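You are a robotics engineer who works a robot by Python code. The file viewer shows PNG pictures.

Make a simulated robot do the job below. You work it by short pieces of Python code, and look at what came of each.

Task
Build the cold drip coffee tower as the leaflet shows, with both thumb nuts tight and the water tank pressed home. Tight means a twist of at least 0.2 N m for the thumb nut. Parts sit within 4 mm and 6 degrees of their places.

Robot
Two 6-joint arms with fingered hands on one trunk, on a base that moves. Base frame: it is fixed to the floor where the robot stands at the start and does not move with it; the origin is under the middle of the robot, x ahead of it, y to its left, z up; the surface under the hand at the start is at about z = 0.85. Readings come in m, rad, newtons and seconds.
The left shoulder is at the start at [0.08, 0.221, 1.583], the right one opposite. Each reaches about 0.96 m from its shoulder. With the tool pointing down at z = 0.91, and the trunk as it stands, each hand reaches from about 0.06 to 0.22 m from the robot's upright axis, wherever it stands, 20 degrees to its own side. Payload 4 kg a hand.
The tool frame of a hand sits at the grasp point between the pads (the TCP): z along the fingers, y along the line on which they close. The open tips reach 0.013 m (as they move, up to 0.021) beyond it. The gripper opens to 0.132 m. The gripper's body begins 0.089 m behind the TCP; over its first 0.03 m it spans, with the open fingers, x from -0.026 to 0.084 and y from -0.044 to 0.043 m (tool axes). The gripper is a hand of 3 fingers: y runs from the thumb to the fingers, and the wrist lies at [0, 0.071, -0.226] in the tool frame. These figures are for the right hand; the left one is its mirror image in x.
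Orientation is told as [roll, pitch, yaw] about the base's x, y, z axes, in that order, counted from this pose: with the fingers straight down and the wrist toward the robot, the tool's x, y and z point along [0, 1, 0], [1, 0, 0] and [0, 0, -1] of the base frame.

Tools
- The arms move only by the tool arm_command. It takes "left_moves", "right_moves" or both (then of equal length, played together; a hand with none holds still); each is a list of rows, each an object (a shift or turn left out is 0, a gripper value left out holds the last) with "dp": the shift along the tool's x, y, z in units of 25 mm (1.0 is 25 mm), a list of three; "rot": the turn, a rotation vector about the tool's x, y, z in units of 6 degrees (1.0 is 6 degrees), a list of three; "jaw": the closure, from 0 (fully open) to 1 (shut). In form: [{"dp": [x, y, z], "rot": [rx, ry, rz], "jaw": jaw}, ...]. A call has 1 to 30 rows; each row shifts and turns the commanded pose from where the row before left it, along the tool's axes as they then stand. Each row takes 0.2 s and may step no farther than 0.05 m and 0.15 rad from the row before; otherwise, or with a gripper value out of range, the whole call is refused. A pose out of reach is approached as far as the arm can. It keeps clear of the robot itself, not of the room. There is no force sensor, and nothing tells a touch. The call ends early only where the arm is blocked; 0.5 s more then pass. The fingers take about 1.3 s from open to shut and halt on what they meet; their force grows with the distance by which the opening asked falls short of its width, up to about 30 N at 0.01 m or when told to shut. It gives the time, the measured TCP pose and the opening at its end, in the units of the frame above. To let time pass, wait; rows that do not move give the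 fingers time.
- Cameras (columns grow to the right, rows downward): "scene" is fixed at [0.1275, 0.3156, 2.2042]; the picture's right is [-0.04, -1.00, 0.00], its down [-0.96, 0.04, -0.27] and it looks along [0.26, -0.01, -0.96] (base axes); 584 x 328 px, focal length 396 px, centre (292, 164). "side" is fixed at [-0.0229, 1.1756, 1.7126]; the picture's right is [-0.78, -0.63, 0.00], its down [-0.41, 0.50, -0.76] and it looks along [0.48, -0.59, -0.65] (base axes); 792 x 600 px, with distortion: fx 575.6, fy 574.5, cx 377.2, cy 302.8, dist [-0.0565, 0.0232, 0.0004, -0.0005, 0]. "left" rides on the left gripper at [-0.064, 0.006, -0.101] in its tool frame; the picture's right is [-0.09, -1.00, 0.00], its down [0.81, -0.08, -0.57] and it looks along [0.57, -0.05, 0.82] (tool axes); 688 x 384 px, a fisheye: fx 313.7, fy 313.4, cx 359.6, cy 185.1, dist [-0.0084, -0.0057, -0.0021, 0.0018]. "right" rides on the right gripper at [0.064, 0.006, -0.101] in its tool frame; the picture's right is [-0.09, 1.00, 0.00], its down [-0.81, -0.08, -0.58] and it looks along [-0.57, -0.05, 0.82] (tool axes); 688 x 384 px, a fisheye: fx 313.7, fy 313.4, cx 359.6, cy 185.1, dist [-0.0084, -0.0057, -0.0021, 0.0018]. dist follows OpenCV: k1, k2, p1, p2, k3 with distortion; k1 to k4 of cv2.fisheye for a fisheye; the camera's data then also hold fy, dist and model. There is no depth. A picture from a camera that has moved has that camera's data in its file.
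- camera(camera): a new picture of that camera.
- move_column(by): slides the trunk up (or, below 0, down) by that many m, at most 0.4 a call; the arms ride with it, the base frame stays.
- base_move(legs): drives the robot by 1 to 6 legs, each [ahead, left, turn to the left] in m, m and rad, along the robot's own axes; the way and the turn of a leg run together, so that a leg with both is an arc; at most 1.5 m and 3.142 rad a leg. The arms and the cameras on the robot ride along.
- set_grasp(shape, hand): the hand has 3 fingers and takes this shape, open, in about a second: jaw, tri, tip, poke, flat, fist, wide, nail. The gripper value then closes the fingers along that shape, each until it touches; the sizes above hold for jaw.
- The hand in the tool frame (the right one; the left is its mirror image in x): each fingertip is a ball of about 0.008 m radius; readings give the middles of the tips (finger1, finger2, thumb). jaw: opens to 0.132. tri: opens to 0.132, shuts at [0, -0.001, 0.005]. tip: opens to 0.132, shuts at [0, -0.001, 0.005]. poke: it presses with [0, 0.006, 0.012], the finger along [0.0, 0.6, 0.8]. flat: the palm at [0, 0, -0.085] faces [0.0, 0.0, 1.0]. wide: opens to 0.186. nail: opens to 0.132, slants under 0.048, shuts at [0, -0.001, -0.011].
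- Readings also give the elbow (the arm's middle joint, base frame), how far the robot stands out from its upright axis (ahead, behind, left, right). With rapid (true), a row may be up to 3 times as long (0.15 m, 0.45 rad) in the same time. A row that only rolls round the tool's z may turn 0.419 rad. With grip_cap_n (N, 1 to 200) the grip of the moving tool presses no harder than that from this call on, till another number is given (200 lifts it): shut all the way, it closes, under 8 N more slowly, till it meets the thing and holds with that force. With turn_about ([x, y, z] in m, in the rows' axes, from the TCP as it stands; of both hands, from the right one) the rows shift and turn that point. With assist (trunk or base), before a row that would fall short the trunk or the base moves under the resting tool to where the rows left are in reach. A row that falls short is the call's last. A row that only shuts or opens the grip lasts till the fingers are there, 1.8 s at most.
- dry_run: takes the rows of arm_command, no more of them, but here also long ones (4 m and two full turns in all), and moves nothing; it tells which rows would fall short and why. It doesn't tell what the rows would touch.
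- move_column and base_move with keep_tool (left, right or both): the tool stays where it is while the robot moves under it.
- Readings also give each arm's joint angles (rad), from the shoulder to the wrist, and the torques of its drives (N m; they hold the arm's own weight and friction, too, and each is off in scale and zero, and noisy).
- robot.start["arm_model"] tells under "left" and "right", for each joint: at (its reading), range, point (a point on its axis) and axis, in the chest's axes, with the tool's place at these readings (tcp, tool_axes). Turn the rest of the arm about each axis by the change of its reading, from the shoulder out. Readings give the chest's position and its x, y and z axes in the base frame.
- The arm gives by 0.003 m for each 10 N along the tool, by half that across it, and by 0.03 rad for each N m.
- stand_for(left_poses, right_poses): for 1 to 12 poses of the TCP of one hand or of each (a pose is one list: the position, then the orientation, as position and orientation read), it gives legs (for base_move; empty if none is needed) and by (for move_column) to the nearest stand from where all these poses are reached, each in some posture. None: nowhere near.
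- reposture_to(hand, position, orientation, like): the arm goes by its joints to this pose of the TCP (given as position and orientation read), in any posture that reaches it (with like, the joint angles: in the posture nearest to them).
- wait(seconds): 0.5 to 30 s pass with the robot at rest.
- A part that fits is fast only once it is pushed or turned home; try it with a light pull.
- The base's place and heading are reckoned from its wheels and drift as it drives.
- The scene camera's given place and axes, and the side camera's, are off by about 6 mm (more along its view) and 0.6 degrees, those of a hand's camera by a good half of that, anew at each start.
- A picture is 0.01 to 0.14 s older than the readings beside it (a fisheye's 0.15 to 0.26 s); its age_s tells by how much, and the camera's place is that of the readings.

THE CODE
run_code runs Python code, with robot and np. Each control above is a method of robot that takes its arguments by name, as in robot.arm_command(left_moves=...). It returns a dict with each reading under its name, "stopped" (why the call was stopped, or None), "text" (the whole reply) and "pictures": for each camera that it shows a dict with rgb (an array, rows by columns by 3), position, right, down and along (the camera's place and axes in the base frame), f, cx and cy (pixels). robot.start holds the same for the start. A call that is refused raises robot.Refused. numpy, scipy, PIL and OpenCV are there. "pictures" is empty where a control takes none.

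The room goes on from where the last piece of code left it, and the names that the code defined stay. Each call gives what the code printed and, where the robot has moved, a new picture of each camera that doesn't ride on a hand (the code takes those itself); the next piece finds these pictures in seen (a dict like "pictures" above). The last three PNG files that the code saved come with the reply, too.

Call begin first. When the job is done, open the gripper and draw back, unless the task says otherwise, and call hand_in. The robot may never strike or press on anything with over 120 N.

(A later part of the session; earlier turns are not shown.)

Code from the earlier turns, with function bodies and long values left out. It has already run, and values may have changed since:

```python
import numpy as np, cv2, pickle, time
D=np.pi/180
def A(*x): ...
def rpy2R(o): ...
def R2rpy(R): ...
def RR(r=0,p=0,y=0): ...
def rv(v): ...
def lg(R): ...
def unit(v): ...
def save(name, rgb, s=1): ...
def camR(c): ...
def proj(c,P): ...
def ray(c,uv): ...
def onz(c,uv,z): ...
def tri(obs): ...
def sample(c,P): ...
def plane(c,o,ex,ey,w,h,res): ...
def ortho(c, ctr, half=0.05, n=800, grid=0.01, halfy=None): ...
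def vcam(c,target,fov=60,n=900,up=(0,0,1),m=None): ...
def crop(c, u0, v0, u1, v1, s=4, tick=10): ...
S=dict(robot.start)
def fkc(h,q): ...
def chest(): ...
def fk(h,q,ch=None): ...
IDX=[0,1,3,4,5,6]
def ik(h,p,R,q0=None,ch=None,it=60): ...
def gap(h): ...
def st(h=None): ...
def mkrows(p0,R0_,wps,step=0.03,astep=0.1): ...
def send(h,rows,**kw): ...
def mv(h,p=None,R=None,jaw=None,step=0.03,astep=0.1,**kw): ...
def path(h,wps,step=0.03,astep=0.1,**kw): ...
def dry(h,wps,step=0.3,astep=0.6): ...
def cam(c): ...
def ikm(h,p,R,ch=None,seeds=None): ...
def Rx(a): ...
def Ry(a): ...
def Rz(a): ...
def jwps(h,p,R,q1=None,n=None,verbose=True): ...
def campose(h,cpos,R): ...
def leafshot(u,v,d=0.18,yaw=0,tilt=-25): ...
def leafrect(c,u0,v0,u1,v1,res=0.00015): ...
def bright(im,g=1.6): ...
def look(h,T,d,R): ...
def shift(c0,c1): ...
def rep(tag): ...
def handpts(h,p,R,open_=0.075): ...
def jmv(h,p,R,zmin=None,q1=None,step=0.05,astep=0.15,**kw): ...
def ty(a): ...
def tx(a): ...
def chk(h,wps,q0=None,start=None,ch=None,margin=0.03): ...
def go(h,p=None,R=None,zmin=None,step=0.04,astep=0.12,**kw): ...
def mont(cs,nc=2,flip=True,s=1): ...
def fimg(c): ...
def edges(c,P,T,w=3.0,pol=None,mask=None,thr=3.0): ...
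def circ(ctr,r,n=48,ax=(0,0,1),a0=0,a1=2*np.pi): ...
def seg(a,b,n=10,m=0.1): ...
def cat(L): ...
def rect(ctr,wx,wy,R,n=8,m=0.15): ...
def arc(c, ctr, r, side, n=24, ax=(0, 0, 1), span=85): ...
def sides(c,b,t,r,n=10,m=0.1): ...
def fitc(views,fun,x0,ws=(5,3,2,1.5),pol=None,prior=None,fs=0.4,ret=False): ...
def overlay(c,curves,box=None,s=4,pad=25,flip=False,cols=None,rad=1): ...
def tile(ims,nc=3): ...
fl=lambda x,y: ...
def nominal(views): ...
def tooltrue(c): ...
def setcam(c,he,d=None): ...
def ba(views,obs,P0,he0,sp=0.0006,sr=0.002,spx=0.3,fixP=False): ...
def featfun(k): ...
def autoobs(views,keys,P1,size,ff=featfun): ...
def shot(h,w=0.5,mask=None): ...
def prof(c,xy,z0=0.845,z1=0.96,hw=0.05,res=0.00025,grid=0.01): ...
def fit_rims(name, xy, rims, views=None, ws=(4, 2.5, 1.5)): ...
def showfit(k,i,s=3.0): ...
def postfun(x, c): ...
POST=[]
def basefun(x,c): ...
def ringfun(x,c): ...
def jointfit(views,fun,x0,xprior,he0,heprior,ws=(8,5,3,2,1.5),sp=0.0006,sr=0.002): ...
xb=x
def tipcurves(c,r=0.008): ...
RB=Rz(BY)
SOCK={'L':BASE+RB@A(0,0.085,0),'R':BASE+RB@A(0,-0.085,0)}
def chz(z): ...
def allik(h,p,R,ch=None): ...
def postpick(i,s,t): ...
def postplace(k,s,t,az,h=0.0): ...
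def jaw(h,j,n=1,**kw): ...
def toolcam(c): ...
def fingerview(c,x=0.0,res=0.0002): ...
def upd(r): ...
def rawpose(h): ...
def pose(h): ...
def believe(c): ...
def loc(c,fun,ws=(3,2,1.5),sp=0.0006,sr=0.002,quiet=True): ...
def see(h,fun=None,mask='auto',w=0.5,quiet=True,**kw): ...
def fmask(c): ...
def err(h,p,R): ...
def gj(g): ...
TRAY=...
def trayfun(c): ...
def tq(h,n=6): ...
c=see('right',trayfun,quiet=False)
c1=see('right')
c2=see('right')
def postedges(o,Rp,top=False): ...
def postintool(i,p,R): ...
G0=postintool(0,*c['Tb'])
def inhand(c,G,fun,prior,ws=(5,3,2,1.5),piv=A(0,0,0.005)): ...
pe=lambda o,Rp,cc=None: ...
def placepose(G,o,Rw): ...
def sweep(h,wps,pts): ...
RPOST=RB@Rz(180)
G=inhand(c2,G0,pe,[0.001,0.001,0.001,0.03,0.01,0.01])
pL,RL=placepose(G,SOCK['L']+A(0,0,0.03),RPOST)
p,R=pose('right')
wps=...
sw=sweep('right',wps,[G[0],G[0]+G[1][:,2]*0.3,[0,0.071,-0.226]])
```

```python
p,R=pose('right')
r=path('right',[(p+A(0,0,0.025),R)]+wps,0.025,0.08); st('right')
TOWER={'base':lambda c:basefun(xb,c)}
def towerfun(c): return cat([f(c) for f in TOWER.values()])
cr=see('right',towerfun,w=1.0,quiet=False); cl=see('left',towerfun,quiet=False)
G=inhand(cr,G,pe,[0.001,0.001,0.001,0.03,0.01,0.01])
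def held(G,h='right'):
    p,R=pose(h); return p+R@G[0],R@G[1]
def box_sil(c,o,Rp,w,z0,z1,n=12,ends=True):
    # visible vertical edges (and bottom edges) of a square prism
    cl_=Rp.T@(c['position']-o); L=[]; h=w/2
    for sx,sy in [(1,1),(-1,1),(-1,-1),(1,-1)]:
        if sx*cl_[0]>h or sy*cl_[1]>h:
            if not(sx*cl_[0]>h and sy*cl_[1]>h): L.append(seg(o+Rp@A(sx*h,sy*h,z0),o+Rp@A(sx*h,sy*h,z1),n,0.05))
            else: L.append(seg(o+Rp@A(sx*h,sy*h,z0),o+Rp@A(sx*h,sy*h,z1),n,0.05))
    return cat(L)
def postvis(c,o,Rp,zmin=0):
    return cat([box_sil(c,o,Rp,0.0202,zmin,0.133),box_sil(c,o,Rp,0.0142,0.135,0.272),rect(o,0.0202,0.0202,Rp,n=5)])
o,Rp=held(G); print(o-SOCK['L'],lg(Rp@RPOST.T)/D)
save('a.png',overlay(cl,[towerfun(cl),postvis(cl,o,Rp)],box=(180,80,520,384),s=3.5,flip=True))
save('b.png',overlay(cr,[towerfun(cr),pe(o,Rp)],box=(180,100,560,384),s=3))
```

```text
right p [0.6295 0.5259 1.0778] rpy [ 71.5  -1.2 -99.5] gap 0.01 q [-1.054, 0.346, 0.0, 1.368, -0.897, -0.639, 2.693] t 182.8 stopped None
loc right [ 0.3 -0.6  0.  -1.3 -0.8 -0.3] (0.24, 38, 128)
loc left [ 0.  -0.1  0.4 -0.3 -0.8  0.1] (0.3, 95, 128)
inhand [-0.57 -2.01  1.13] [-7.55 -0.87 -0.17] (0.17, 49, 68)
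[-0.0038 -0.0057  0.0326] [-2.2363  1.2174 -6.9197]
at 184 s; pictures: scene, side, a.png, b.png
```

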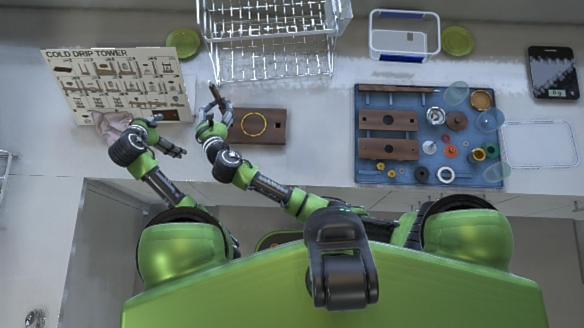

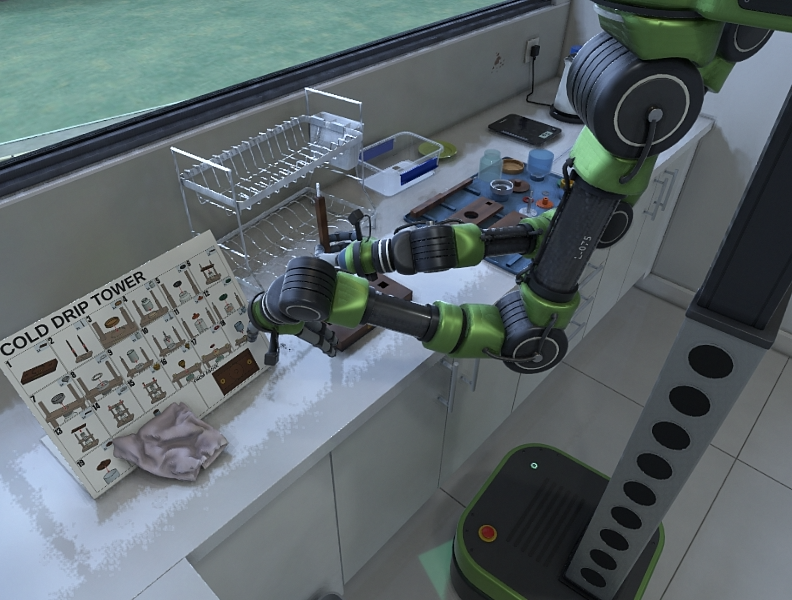

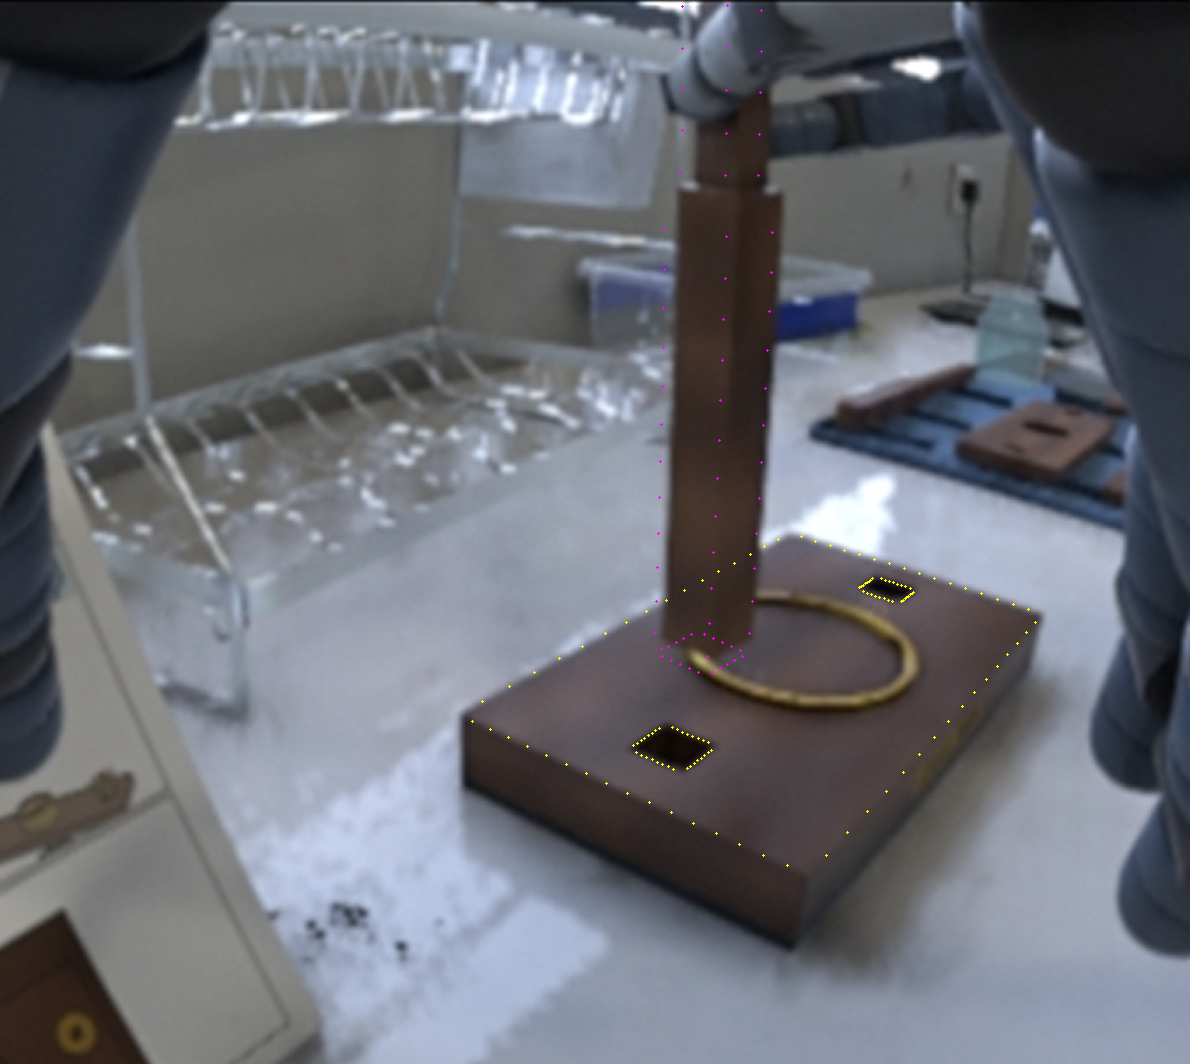

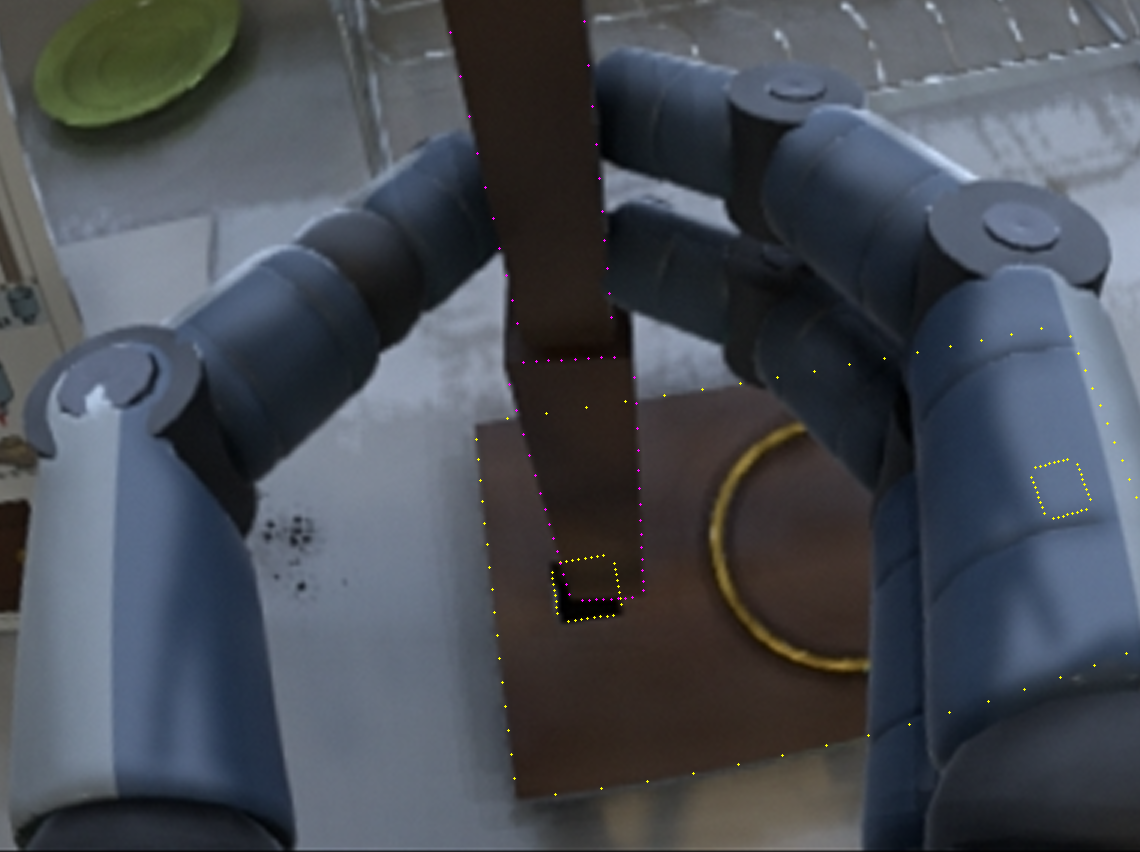

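```python
def fit6(views,fun,o,Rp,ws=(6,4,2.5,1.5),prior=(0.005,0.005,0.005,0.05,0.05,0.1),piv=None):
    piv=o if piv is None else piv
    def ap(x): dR=rv(x[3:6]); return piv+x[:3]+dR@(o-piv),dR@Rp
    # keep the set of edges fixed: visibility from the first guess
    loc_={id(c):[Rp.T@(a-(o if k==0 else 0)).T for k,a in enumerate(fun(c,o,Rp))] for c in views}
    def f(x,c):
        o2,R2=ap(x); P,T=loc_[id(c)]; return o2+(R2@P).T,(R2@T).T
    x,info=fitc(views,f,np.zeros(6),ws=ws,prior=prior)
    return (*ap(x),info)
def postvis(c,o,Rp,zmin=0,ztop=0.272):
    cl_=Rp.T@(c['position']-o); h=0.0101
    L=[box_sil(c,o,Rp,0.0202,zmin,0.133,n=16),box_sil(c,o,Rp,0.0142,0.137,ztop,n=16)]
    for n_,t_ in [((1,0),(0,1)),((-1,0),(0,1)),((0,1),(1,0)),((0,-1),(1,0))]:
        n_=A(*n_,0); t_=A(*t_,0)
        if cl_@n_>h:
            for z in ([0,0.133] if zmin==0 else [0.133]): L.append(seg(o+Rp@(h*n_-h*t_+A(0,0,z)),o+Rp@(h*n_+h*t_+A(0,0,z)),7,0.15))
    return cat(L)
o,Rp=held(G)
for i in range(2):
    o,Rp,info=fit6([cr,cl],postvis,o,Rp,ws=(6,4,2.5,1.5) if i==0 else (2,1.5)); print((o-SOCK['L'])*1000,lg(Rp@RPOST.T)/D,info)
save('a.png',tile([overlay(cl,[postvis(cl,o,Rp)],s=3.5,flip=True,box=(290,150,400,384)),overlay(cr,[postvis(cr,o,Rp)],box=(300,80,420,330),s=3.5)],2))
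```

```text
[-4.9159 -5.0854 38.4591] [-2.3136  0.3535 -5.5461] (0.42, 89, 218)
[-4.9499 -5.0025 38.6008] [-2.296   0.3404 -5.5493] (0.35, 90, 218)
at 184 s; pictures: a.png
```

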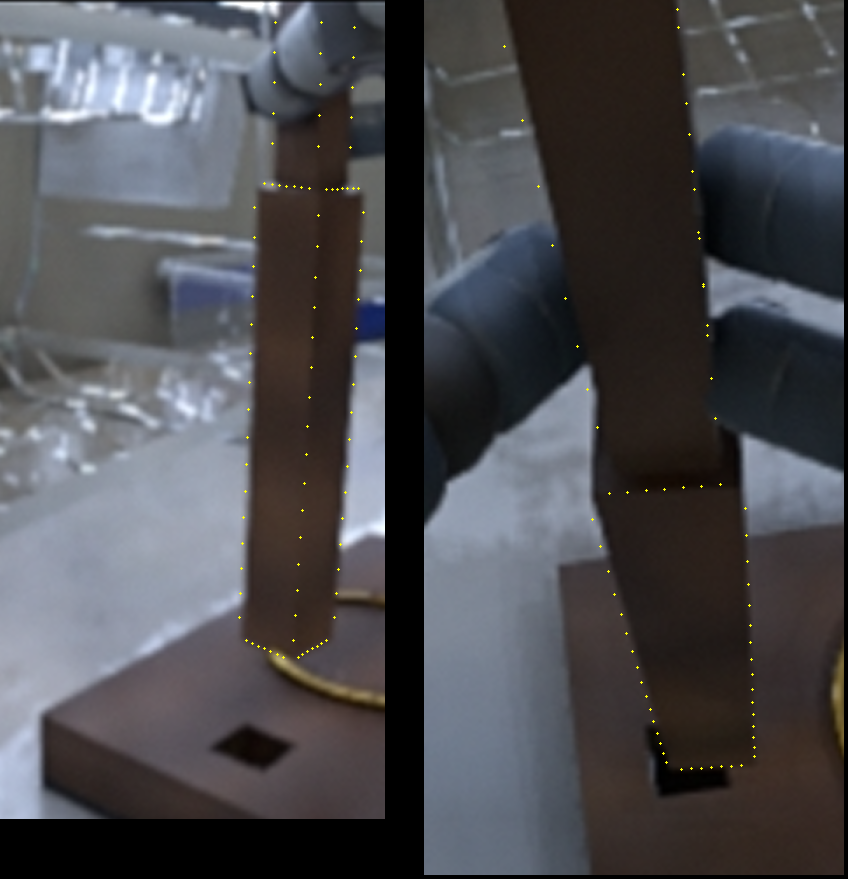

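```python
PW=[0.0194,0.0134,0.133]
def postvis(c,o,Rp,zmin=0,ztop=0.272):
    cl_=Rp.T@(c['position']-o); h=PW[0]/2
    L=[box_sil(c,o,Rp,PW[0],zmin,PW[2],n=16),box_sil(c,o,Rp,PW[1],0.137,ztop,n=16)]
    for n_,t_ in [((1,0),(0,1)),((-1,0),(0,1)),((0,1),(1,0)),((0,-1),(1,0))]:
        n_=A(*n_,0); t_=A(*t_,0)
        if cl_@n_>h:
            for z in ([0,PW[2]] if zmin==0 else [PW[2]]): L.append(seg(o+Rp@(h*n_-h*t_+A(0,0,z)),o+Rp@(h*n_+h*t_+A(0,0,z)),7,0.15))
    return cat(L)
for w in [(0.0198,0.0138),(0.0194,0.0134),(0.019,0.013),(0.0186,0.0126)]:
    PW[:2]=w
    o2,R2,info=fit6([cr,cl],postvis,o,Rp,ws=(4,2.5,1.5)); print(w,(o2-SOCK['L'])*1000,lg(R2@RPOST.T)/D,info)
PW[:2]=0.0194,0.0134
o,Rp,info=fit6([cr,cl],postvis,o,Rp,ws=(4,2.5,1.5))
p,R=pose('right'); G=(R.T@(o-p),R.T@Rp); print(G[0]+G[1][:,2]*0.16, G0[0]+G0[1][:,2]*0.16, lg(G[1]@G0[1].T)/D,S['right_fingertips'])
save('a.png',tile([overlay(cl,[postvis(cl,o,Rp)],s=3.5,flip=True,box=(290,150,400,384)),overlay(cr,[postvis(cr,o,Rp)],box=(300,80,420,330),s=3.5)],2))
```

```text
(0.0198, 0.0138) [-5.3604 -4.9981 38.6066] [-2.1896  0.5377 -4.448 ] (0.36, 110, 218)
(0.0194, 0.0134) [-5.4275 -5.1261 38.4378] [-2.2341  0.4197 -5.5377] (0.23, 125, 218)
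(0.019, 0.013) [-5.5631 -4.8486 38.4096] [-2.114   0.4047 -5.6735] (0.28, 111, 218)
(0.0186, 0.0126) [-5.7033 -4.3935 38.464 ] [-1.9464  0.3492 -5.8734] (0.33, 92, 218)
[ 0.0023 -0.0014  0.0014] [0.0003 0.0003 0.0044] [-0.4316  0.3984 -0.9055] [[0.0127, 0.0118, 0.0035], [-0.012, 0.0113, 0.0043], [0.0005, -0.014, 0.0035]]
at 184 s; pictures: a.png
```

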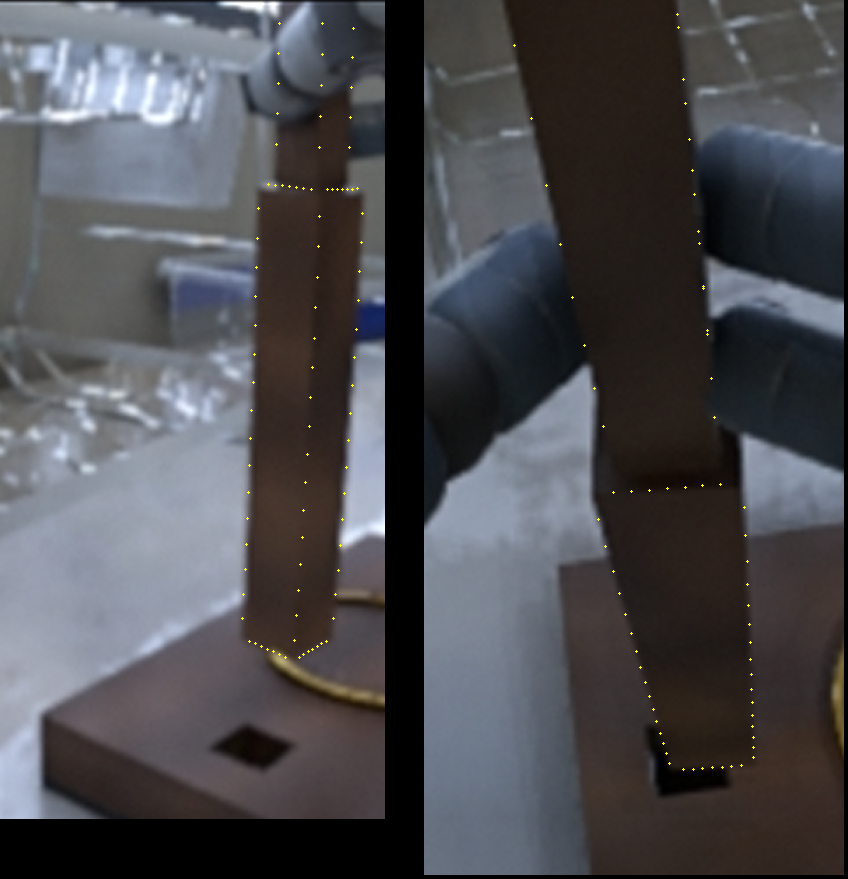

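```python
def servo_post(k,hh,n=3,tol=0.45,show=True):
    global G,cr,cl,o,Rp
    for i in range(n):
        go('right',*placepose(G,SOCK[k]+A(0,0,hh),RPOST),step=0.01,astep=0.05)
        cr=see('right',towerfun,w=0.7); cl=see('left',towerfun,w=0)
        o,Rp=held(G)
        o,Rp,info=fit6([cr,cl],postvis,o,Rp,ws=(3,2,1.5),prior=(0.002,0.002,0.002,0.02,0.02,0.03))
        p,R=pose('right'); G=(R.T@(o-p),R.T@Rp)
        e=(o-SOCK[k])*1000; a=lg(Rp@RPOST.T)/D; print(e,a,info,cr['info'],cl['info'])
        if np.hypot(*e[:2])<tol and np.abs(a[:2]).max()<0.5 and abs(a[2])<1.0: break
def showpost(k):
    def bx(c,w=45,h=45): u=proj(c,SOCK[k]+A(0,0,0.01)); return (u[0]-w,u[1]-h,u[0]+w,u[1]+h)
    save('a.png',tile([bright(overlay(cl,[postvis(cl,o,Rp),towerfun(cl)],s=7,flip=True,box=bx(cl)),1.5),bright(overlay(cr,[postvis(cr,o,Rp),towerfun(cr)],box=bx(cr),s=7),2.2)],2))
servo_post('L',0.005); showpost('L')
```

```text
[ 1.686  -0.9904  3.3273] [-0.198  -0.6148 -0.5296] (0.19, 138, 218) (0.1, 35, 128) (0.3, 92, 128)
[0.5988 0.9342 5.523 ] [ 0.3654 -0.1081 -0.0395] (0.26, 123, 218) (0.16, 39, 128) (0.3, 88, 128)
[-0.4918  1.7725  5.6853] [0.744  0.1527 4.5785] (0.2, 116, 218) (0.16, 34, 128) (0.27, 87, 128)
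at 189 s; pictures: scene, side, a.png
```

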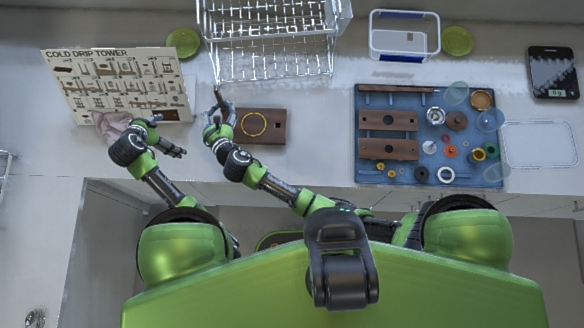

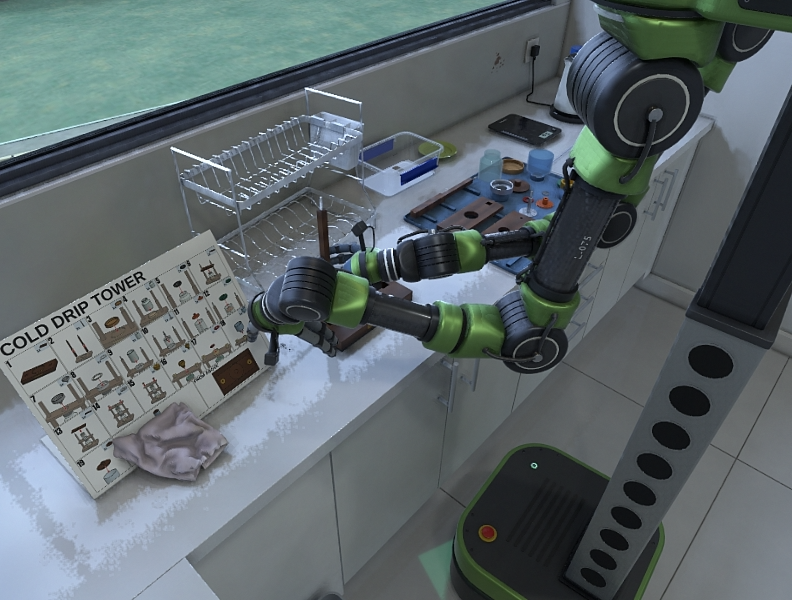

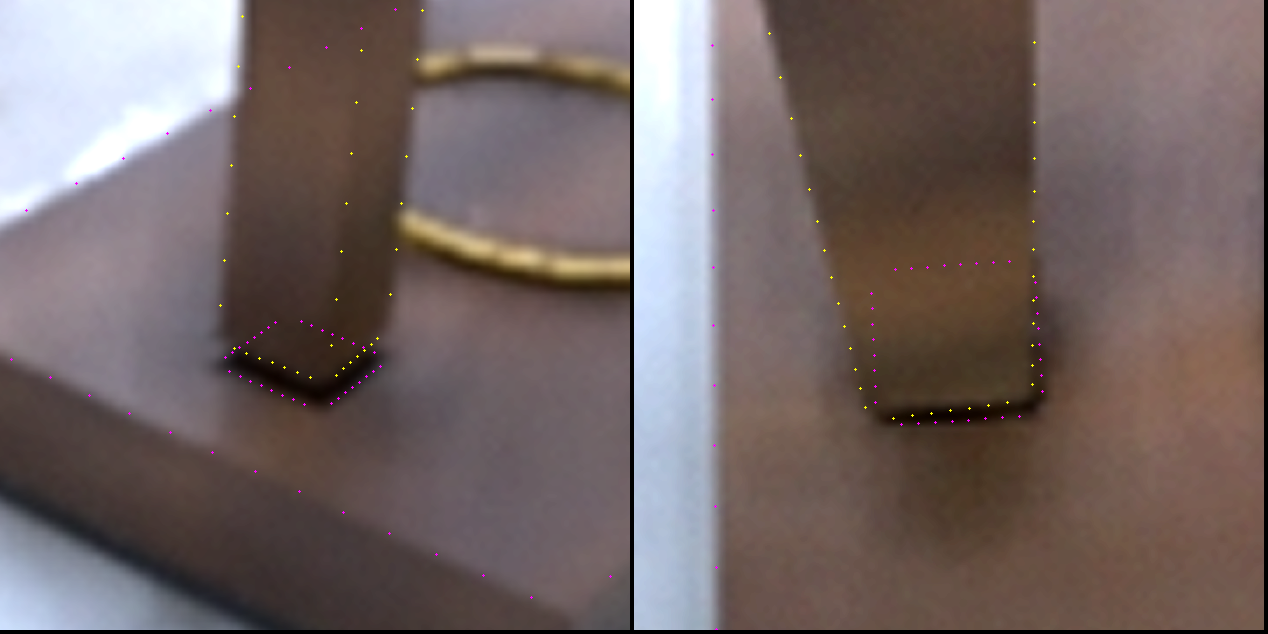

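```python
ims=[]
for i in range(6):
    cr=see('right',towerfun,w=0.5); cl=see('left',towerfun,w=0)
    o,Rp=held(G)
    o,Rp,info=fit6([cr,cl],postvis,o,Rp,ws=(3,2,1.5),prior=(0.002,0.002,0.002,0.02,0.02,0.05))
    print((o-SOCK['L'])*1000,lg(Rp@RPOST.T)/D,info,S['right_fingertips'],gap('right'))
    ims.append(bright(crop(cr,320,120,410,320,2.5,0),2))
save('a.png',tile(ims,6))
```

```text
[-0.932   2.2103  5.3415] [0.7917 0.2184 5.5339] (0.27, 107, 202) [[0.0127, 0.0118, 0.0035], [-0.0126, 0.0111, 0.0045], [0.0006, -0.0129, 0.003]] 0.0099
[-0.4697  1.7633  5.6212] [0.74   0.132  4.7956] (0.21, 116, 202) [[0.0127, 0.0118, 0.0035], [-0.0126, 0.0111, 0.0045], [0.0006, -0.0129, 0.003]] 0.0099
[-0.5322  1.7949  5.4304] [0.7349 0.1991 3.9479] (0.24, 121, 202) [[0.0127, 0.0118, 0.0035], [-0.0126, 0.0111, 0.0045], [0.0006, -0.0129, 0.003]] 0.0099
[-0.4961  1.784   5.4755] [0.7403 0.1122 4.9762] (0.2, 115, 202) [[0.0127, 0.0118, 0.0035], [-0.0126, 0.0111, 0.0045], [0.0006, -0.0129, 0.003]] 0.0099
[-0.5285  1.8195  5.5627] [0.7343 0.1935 4.7998] (0.2, 115, 202) [[0.0127, 0.0118, 0.0035], [-0.0126, 0.0111, 0.0045], [0.0006, -0.0129, 0.003]] 0.0099
[-0.4416  1.7188  5.587 ] [0.7385 0.1404 4.6775] (0.2, 119, 202) [[0.0127, 0.0118, 0.0035], [-0.0126, 0.0111, 0.0045], [0.0006, -0.0129, 0.003]] 0.0099
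at 192 s; pictures: scene, side, a.png
```

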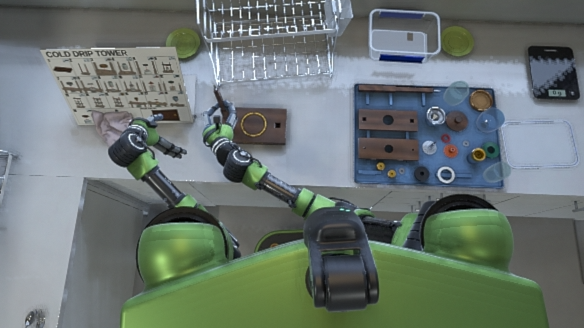

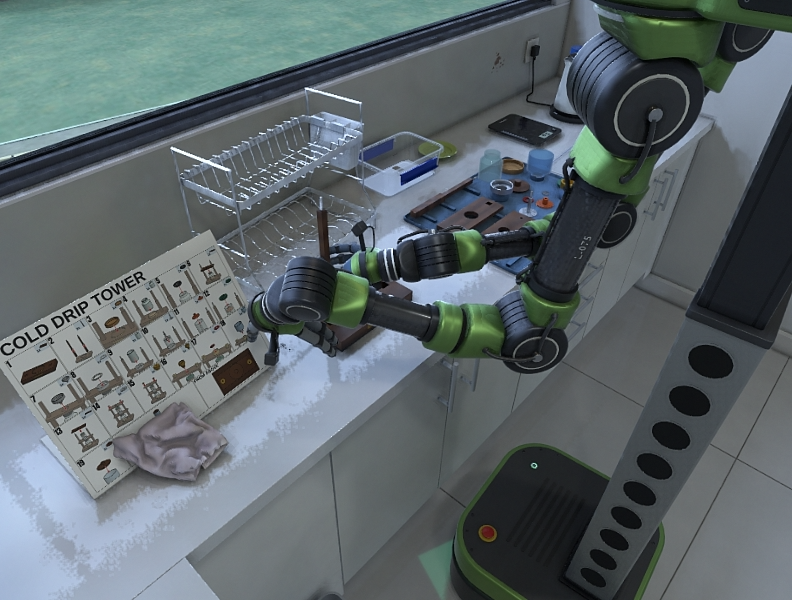

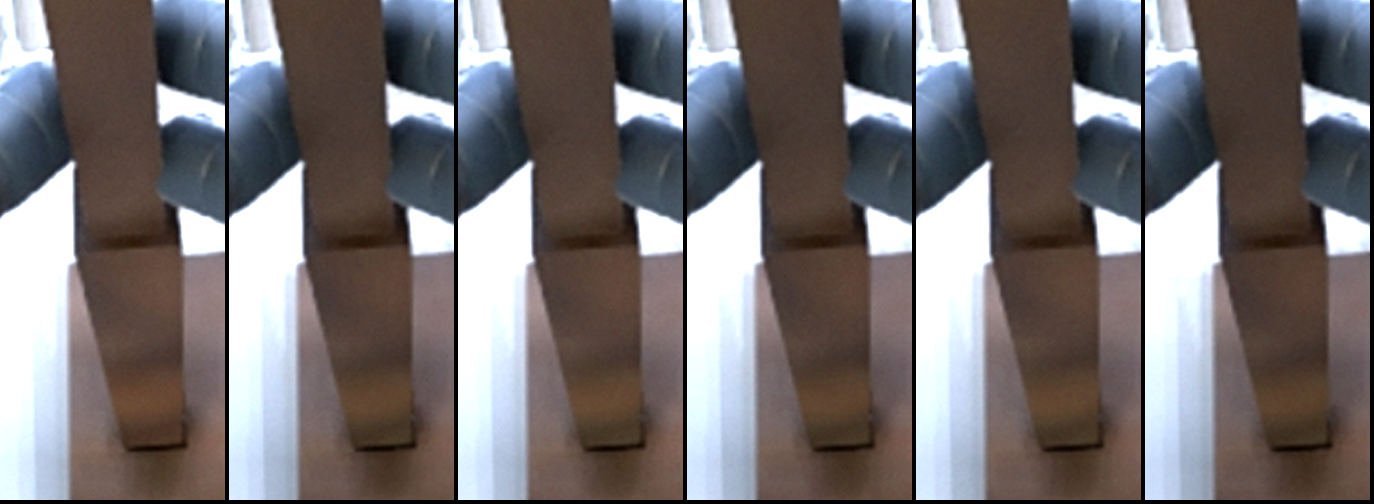

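```python
p,R=pose('right'); G=(R.T@(o-p),R.T@Rp)
servo_post('L',0.004,n=4,tol=0.6)
def measure_post(k,zmin=0):
    global G,cr,cl,o,Rp
    cr=see('right',towerfun,w=0.5); cl=see('left',towerfun,w=0)
    o,Rp=held(G)
    o,Rp,info=fit6([cr,cl],lambda c,o,Rp:postvis(c,o,Rp,zmin),o,Rp,ws=(5,3,2,1.5),prior=(0.002,0.002,0.004,0.02,0.02,0.03))
    e=(o-SOCK[k])*1000; a=lg(Rp@RPOST.T)/D; print('post',e,a,info,'expected',(held(G)[0]-SOCK[k])*1000,S['right_joint torques'])
    return e,a
e=(o-SOCK['L'])*1000; a=lg(Rp@RPOST.T)/D
if np.hypot(*e[:2])<1.0 and abs(a[2])<2:
    p,R=pose('right'); go('right',p-A(0,0,e[2]/1000+0.005),R,step=0.002)
    measure_post('L',0.008)
showpost('L')
```

```text
[-1.0286  1.4723  2.449 ] [0.2451 0.4596 2.3471] (0.28, 105, 202) (0.28, 28, 128) (0.21, 88, 128)
[ 0.5613 -0.9222  4.4719] [-0.309  -0.5804  1.0908] (0.3, 94, 202) (0.27, 29, 128) (0.28, 83, 128)
[ 0.9596 -0.4042  3.488 ] [ 0.1341 -0.1265 -4.5912] (0.23, 114, 202) (0.17, 35, 128) (0.31, 90, 128)
[-1.0802  0.286   3.7533] [0.0559 0.2623 0.3012] (0.25, 121, 202) (0.22, 28, 128) (0.23, 86, 128)
at 198 s; pictures: scene, side, a.png
```

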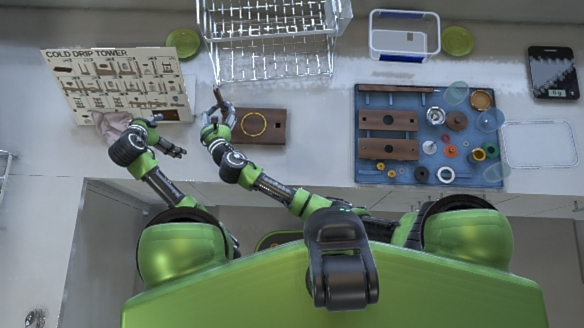

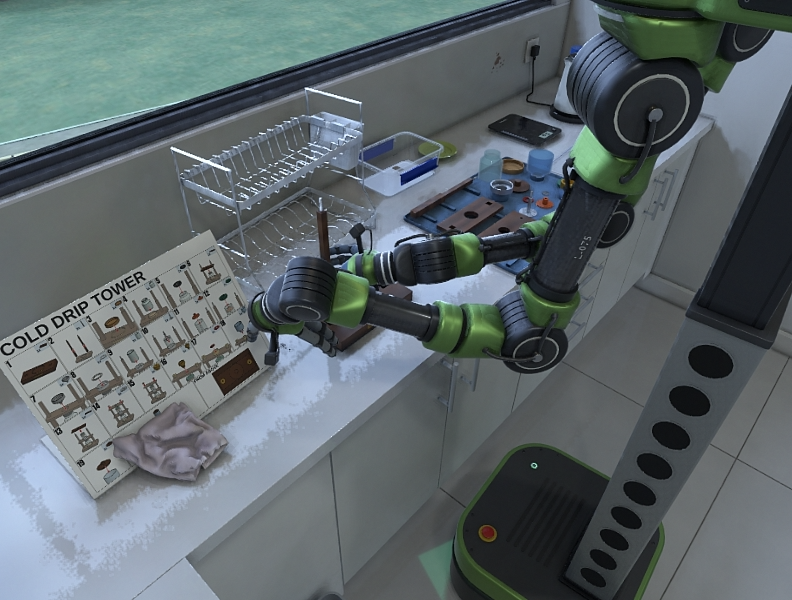

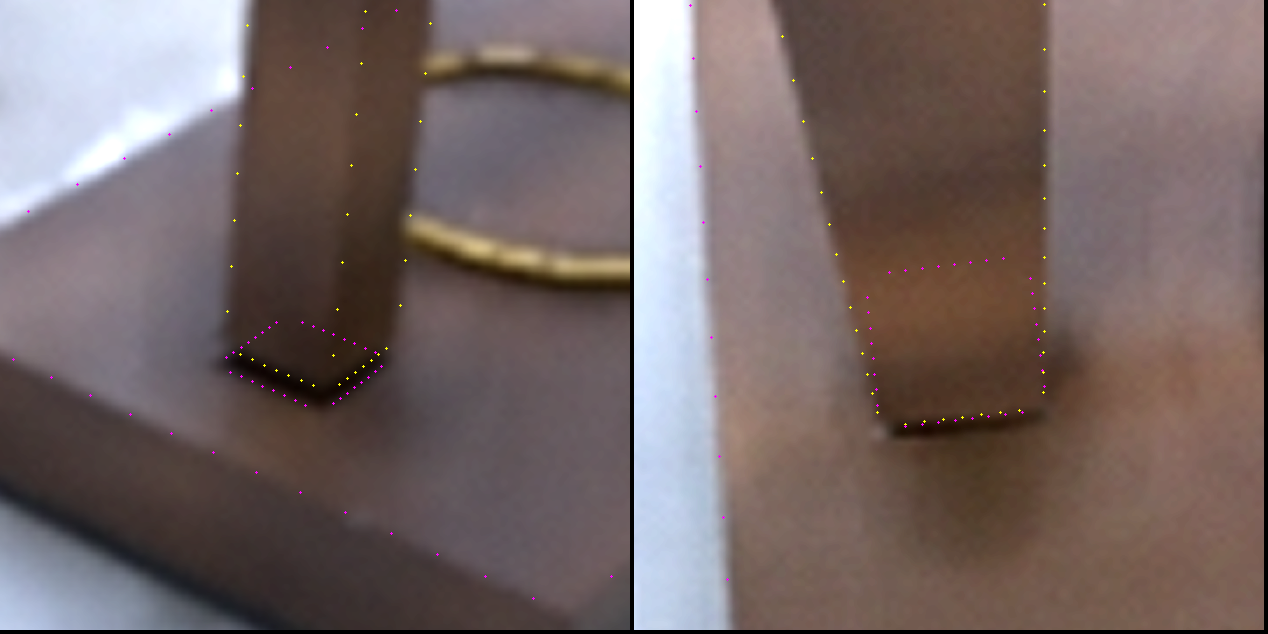

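```python
p,R=pose('right'); go('right',p+A(0.0006,0,-0.009),R,step=0.0015)
measure_post('L',0.008); showpost('L'); print(S['right_fingertips'],gap('right'))
```

```text
post [-0.2092  0.2076 -3.6686] [ 0.2436  0.3482 -0.0401] (0.18, 107, 181) expected [ 1.0247  0.0244 -4.8584] [0.23, 17.77, -1.07, 7.74, -0.55, 0.33, -0.3]
[[0.0125, 0.0109, 0.0049], [-0.0116, 0.0117, 0.0058], [0.0006, -0.0129, 0.003]] 0.01
at 200 s; pictures: scene, side, a.png
```

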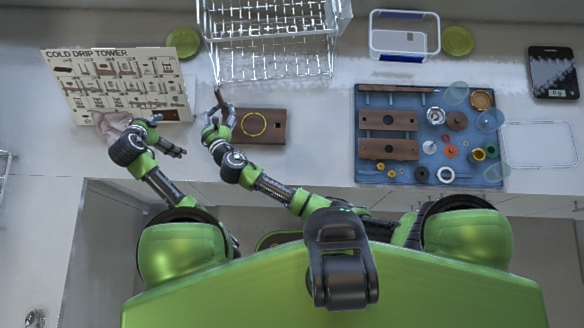

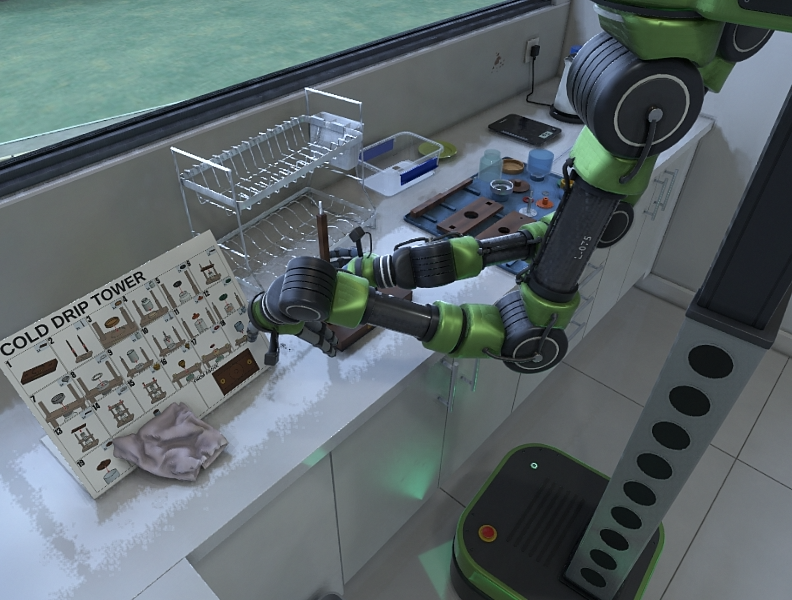

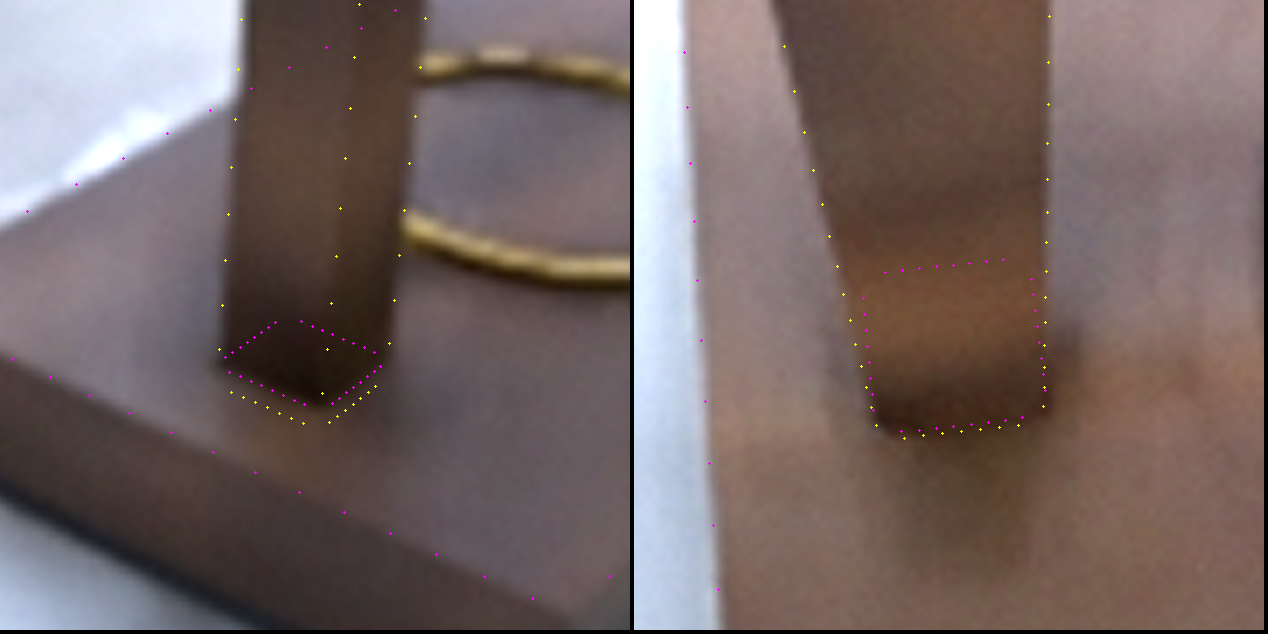

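```python
def jac(h):
    q=np.array(S[h+'_joint angles']); pp,Rr,pts,axs=fk(h,q)
    return np.array([np.r_[np.cross(axs[i],pp-pts[i]),axs[i]] for i in IDX]).T
def wrench(h,dt):
    # force that the hand exerts, from a change of joint torques
    J=jac(h); sd=np.array([0.5,0.5,0.45,0.1,0.08,0.05]); 
    W=J.T/sd[:,None]; pr=np.diag(1/np.array([30,30,30,1,1,1.])**2)
    return np.linalg.solve(W.T@W+pr,W.T@(np.asarray(dt)[IDX]/sd))
T0=tq('right',4)
for i in range(4):
    p,R=pose('right'); go('right',p+A(0,0,-0.006),R,step=0.002)
    e,a=measure_post('L',0.03); w=wrench('right',tq('right',3)-T0); print('  wrench',w)
    if e[2]-(held(G)[0]-SOCK['L'])[2]*1000>3.5 or w[2]<-12: break
showpost('L'); print(S['right_fingertips'],gap('right'))
```

```text
post [-0.2852  0.4716 -9.2685] [0.0969 0.3808 0.4398] (0.21, 120, 181) expected [  1.4092   0.4499 -11.4042] [0.25, 18.75, -1.09, 7.55, -0.49, 0.27, -0.28]
  wrench [ 0.4995  1.22   -0.4441 -0.0588  0.0644 -0.1491]
post [ -0.1887   0.5156 -15.5182] [0.2058 0.2347 0.661 ] (0.21, 118, 181) expected [  0.9362   0.2902 -16.9604] [0.55, 18.51, -1.34, 8.55, -0.43, 0.53, -0.27]
  wrench [-0.1335  2.5159 -1.1721 -0.0325 -0.1659 -0.5333]
post [ -0.0439   0.3103 -21.3174] [0.0897 0.267  0.0145] (0.2, 117, 181) expected [  1.2104   0.376  -22.897 ] [-0.22, 18.71, -1.43, 7.63, -0.45, 0.41, -0.23]
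  wrench [-0.6928  1.6996 -1.0244  0.0057 -0.1596 -0.4086]
post [ -0.4444   0.2288 -21.4504] [-0.0781  0.0097  0.2693] (0.18, 122, 181) expected [  1.7199   0.8834 -23.8141] [0.19, 12.23, -1.2, 3.81, 1.48, -0.06, 0.95]
  wrench [ -1.5089  -0.8436 -10.52     0.6516  -0.3434   0.1124]
[[0.0122, 0.0121, 0.0049], [-0.0116, 0.0117, 0.0058], [0.0006, -0.0129, 0.003]] 0.0098
at 214 s; pictures: scene, side, a.png
```

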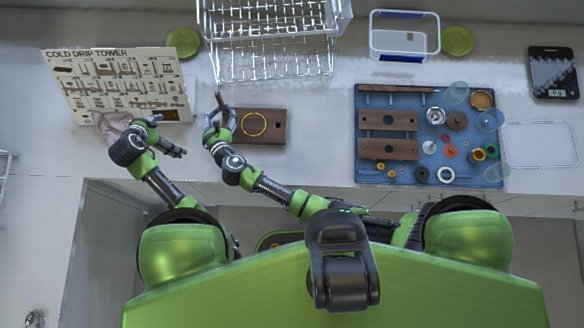

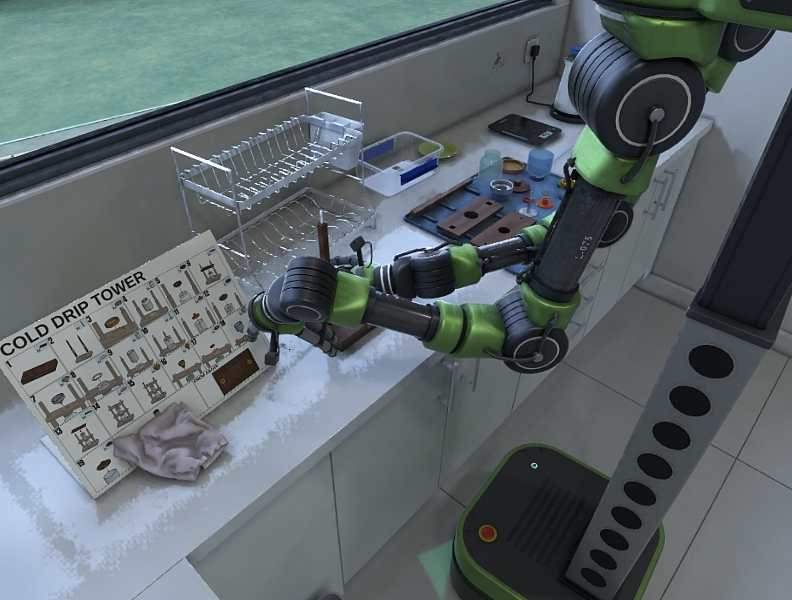

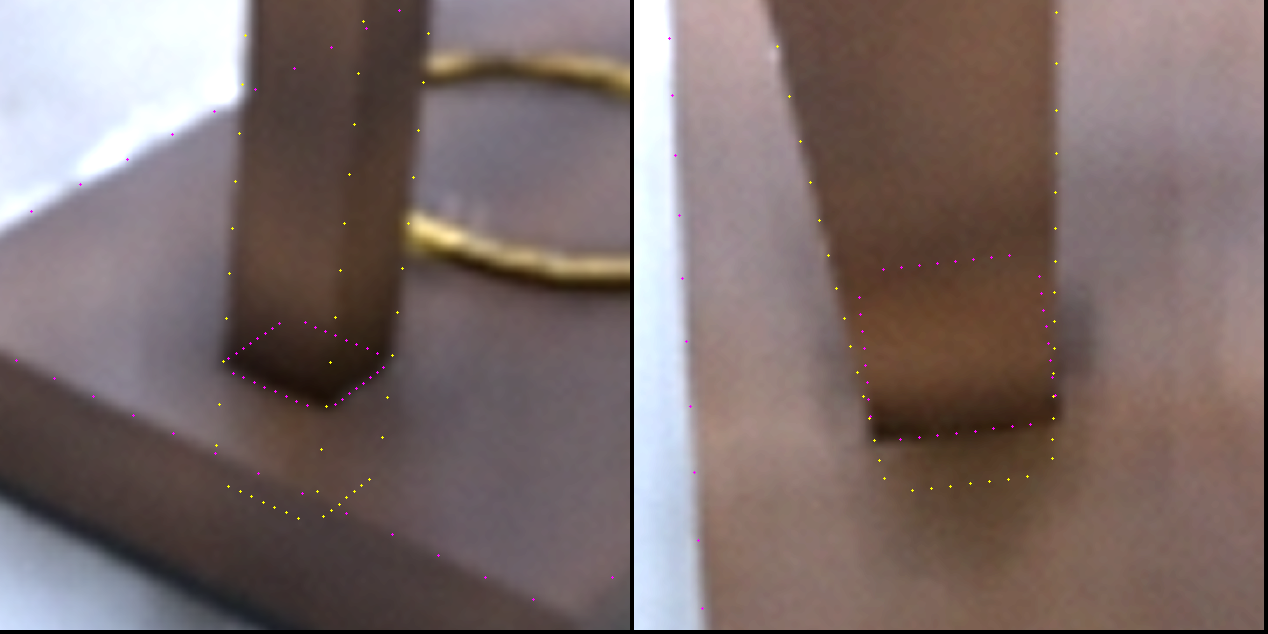

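```python
send('right',mkrows(*pose('right'),[(pose('right')[0]+A(0,0,-0.004),None)],0.002))
e,a=measure_post('L',0.03); print('  wrench',wrench('right',tq('right',3)-T0))
send('right',mkrows(*pose('right'),[(pose('right')[0]+A(0,0,0.009),None)],0.003))
e,a=measure_post('L',0.03); print('  wrench',wrench('right',tq('right',3)-T0))
```

```text
post [ -0.2827   0.1493 -21.7504] [-0.5682  0.0402  0.9209] (0.21, 120, 181) expected [  2.3839   2.2498 -23.9038] [-1.3, 7.41, -1.44, 1.71, 2.56, -0.09, 1.67]
  wrench [ -3.9304  -2.5805 -15.9498   1.0069  -0.3596   0.4735]
post [ -0.1784   0.3846 -21.8151] [ 0.1376 -0.0376  0.6602] (0.22, 121, 181) expected [  0.1203   0.3346 -23.0636] [0.09, 18.03, -2.24, 7.53, -0.34, 0.36, -0.01]
  wrench [ 0.8038  0.9714 -2.2892 -0.072   0.0931 -0.0925]
at 220 s; pictures: scene, side
```

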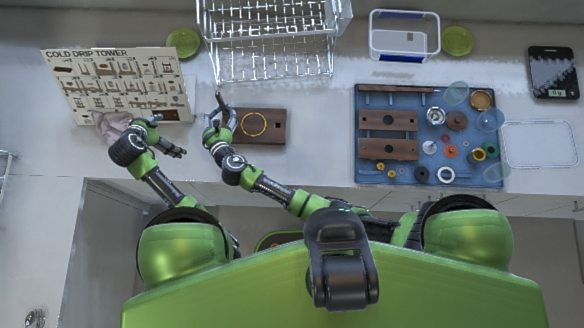

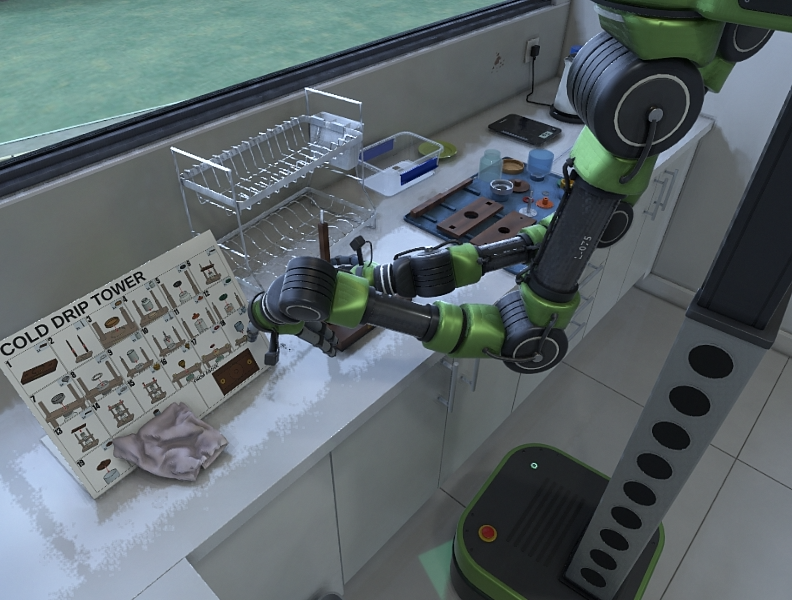

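```python
jaw('right',gj(0.05)); 
p,R=pose('right'); go('right',p+A(-0.07,0.005,0.02),R,step=0.015)
cr=see('right',towerfun); cl=see('left',towerfun,w=0)
o,Rp,info=fit6([cr,cl],lambda c,o,Rp:postvis(c,o,Rp,0.03),SOCK['L']-A(0,0,0.0218),RPOST,ws=(3,2,1.5)); print((o-SOCK['L'])*1000,lg(Rp@RPOST.T)/D,info)
save('a.png',tile([overlay(cl,[postvis(cl,o,Rp,0.03)],s=2.5,flip=True,box=(230,100,470,384)),overlay(cr,[postvis(cr,o,Rp,0.03)],box=(240,0,480,284),s=2.5)],2))
pB,RBk=postpick(1,0.16,18); p,R=pose('right')
wps=[(A(0.56,0.30,1.08),R),(A(0.62,0.05,1.06),R@rv(lg(R.T@RBk)*0.5)),(pB+A(-0.02,0,0.09),RBk),(pB+A(0,0,0.035),RBk,gj(0.024))]
ok,q=chk('right',wps); print(ok,q)
if ok:
    path('right',wps,0.04,0.12); c=see('right',trayfun,quiet=False); print(err('right',pB+A(0,0,0.035),RBk),gap('right'))
    save('b.png',overlay(c,[trayfun(c)],box=(150,0,600,330),s=2.5))
```

```text
[ -0.181    0.4531 -22.1396] [ 0.0362 -0.1453  0.9152] (0.15, 138, 181)
True [ 0.4131  0.532   0.      0.9969  0.5495 -0.9774  2.7443]
loc right [-0.3 -0.1 -0.2  1.3 -1.3  0.2] (0.25, 220, 1564)
(array([0.713 , 1.1376, 1.5327]), array([ 0.0153, -0.198 , -0.2962])) 0.0232
at 230 s; pictures: scene, side, a.png, b.png
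```

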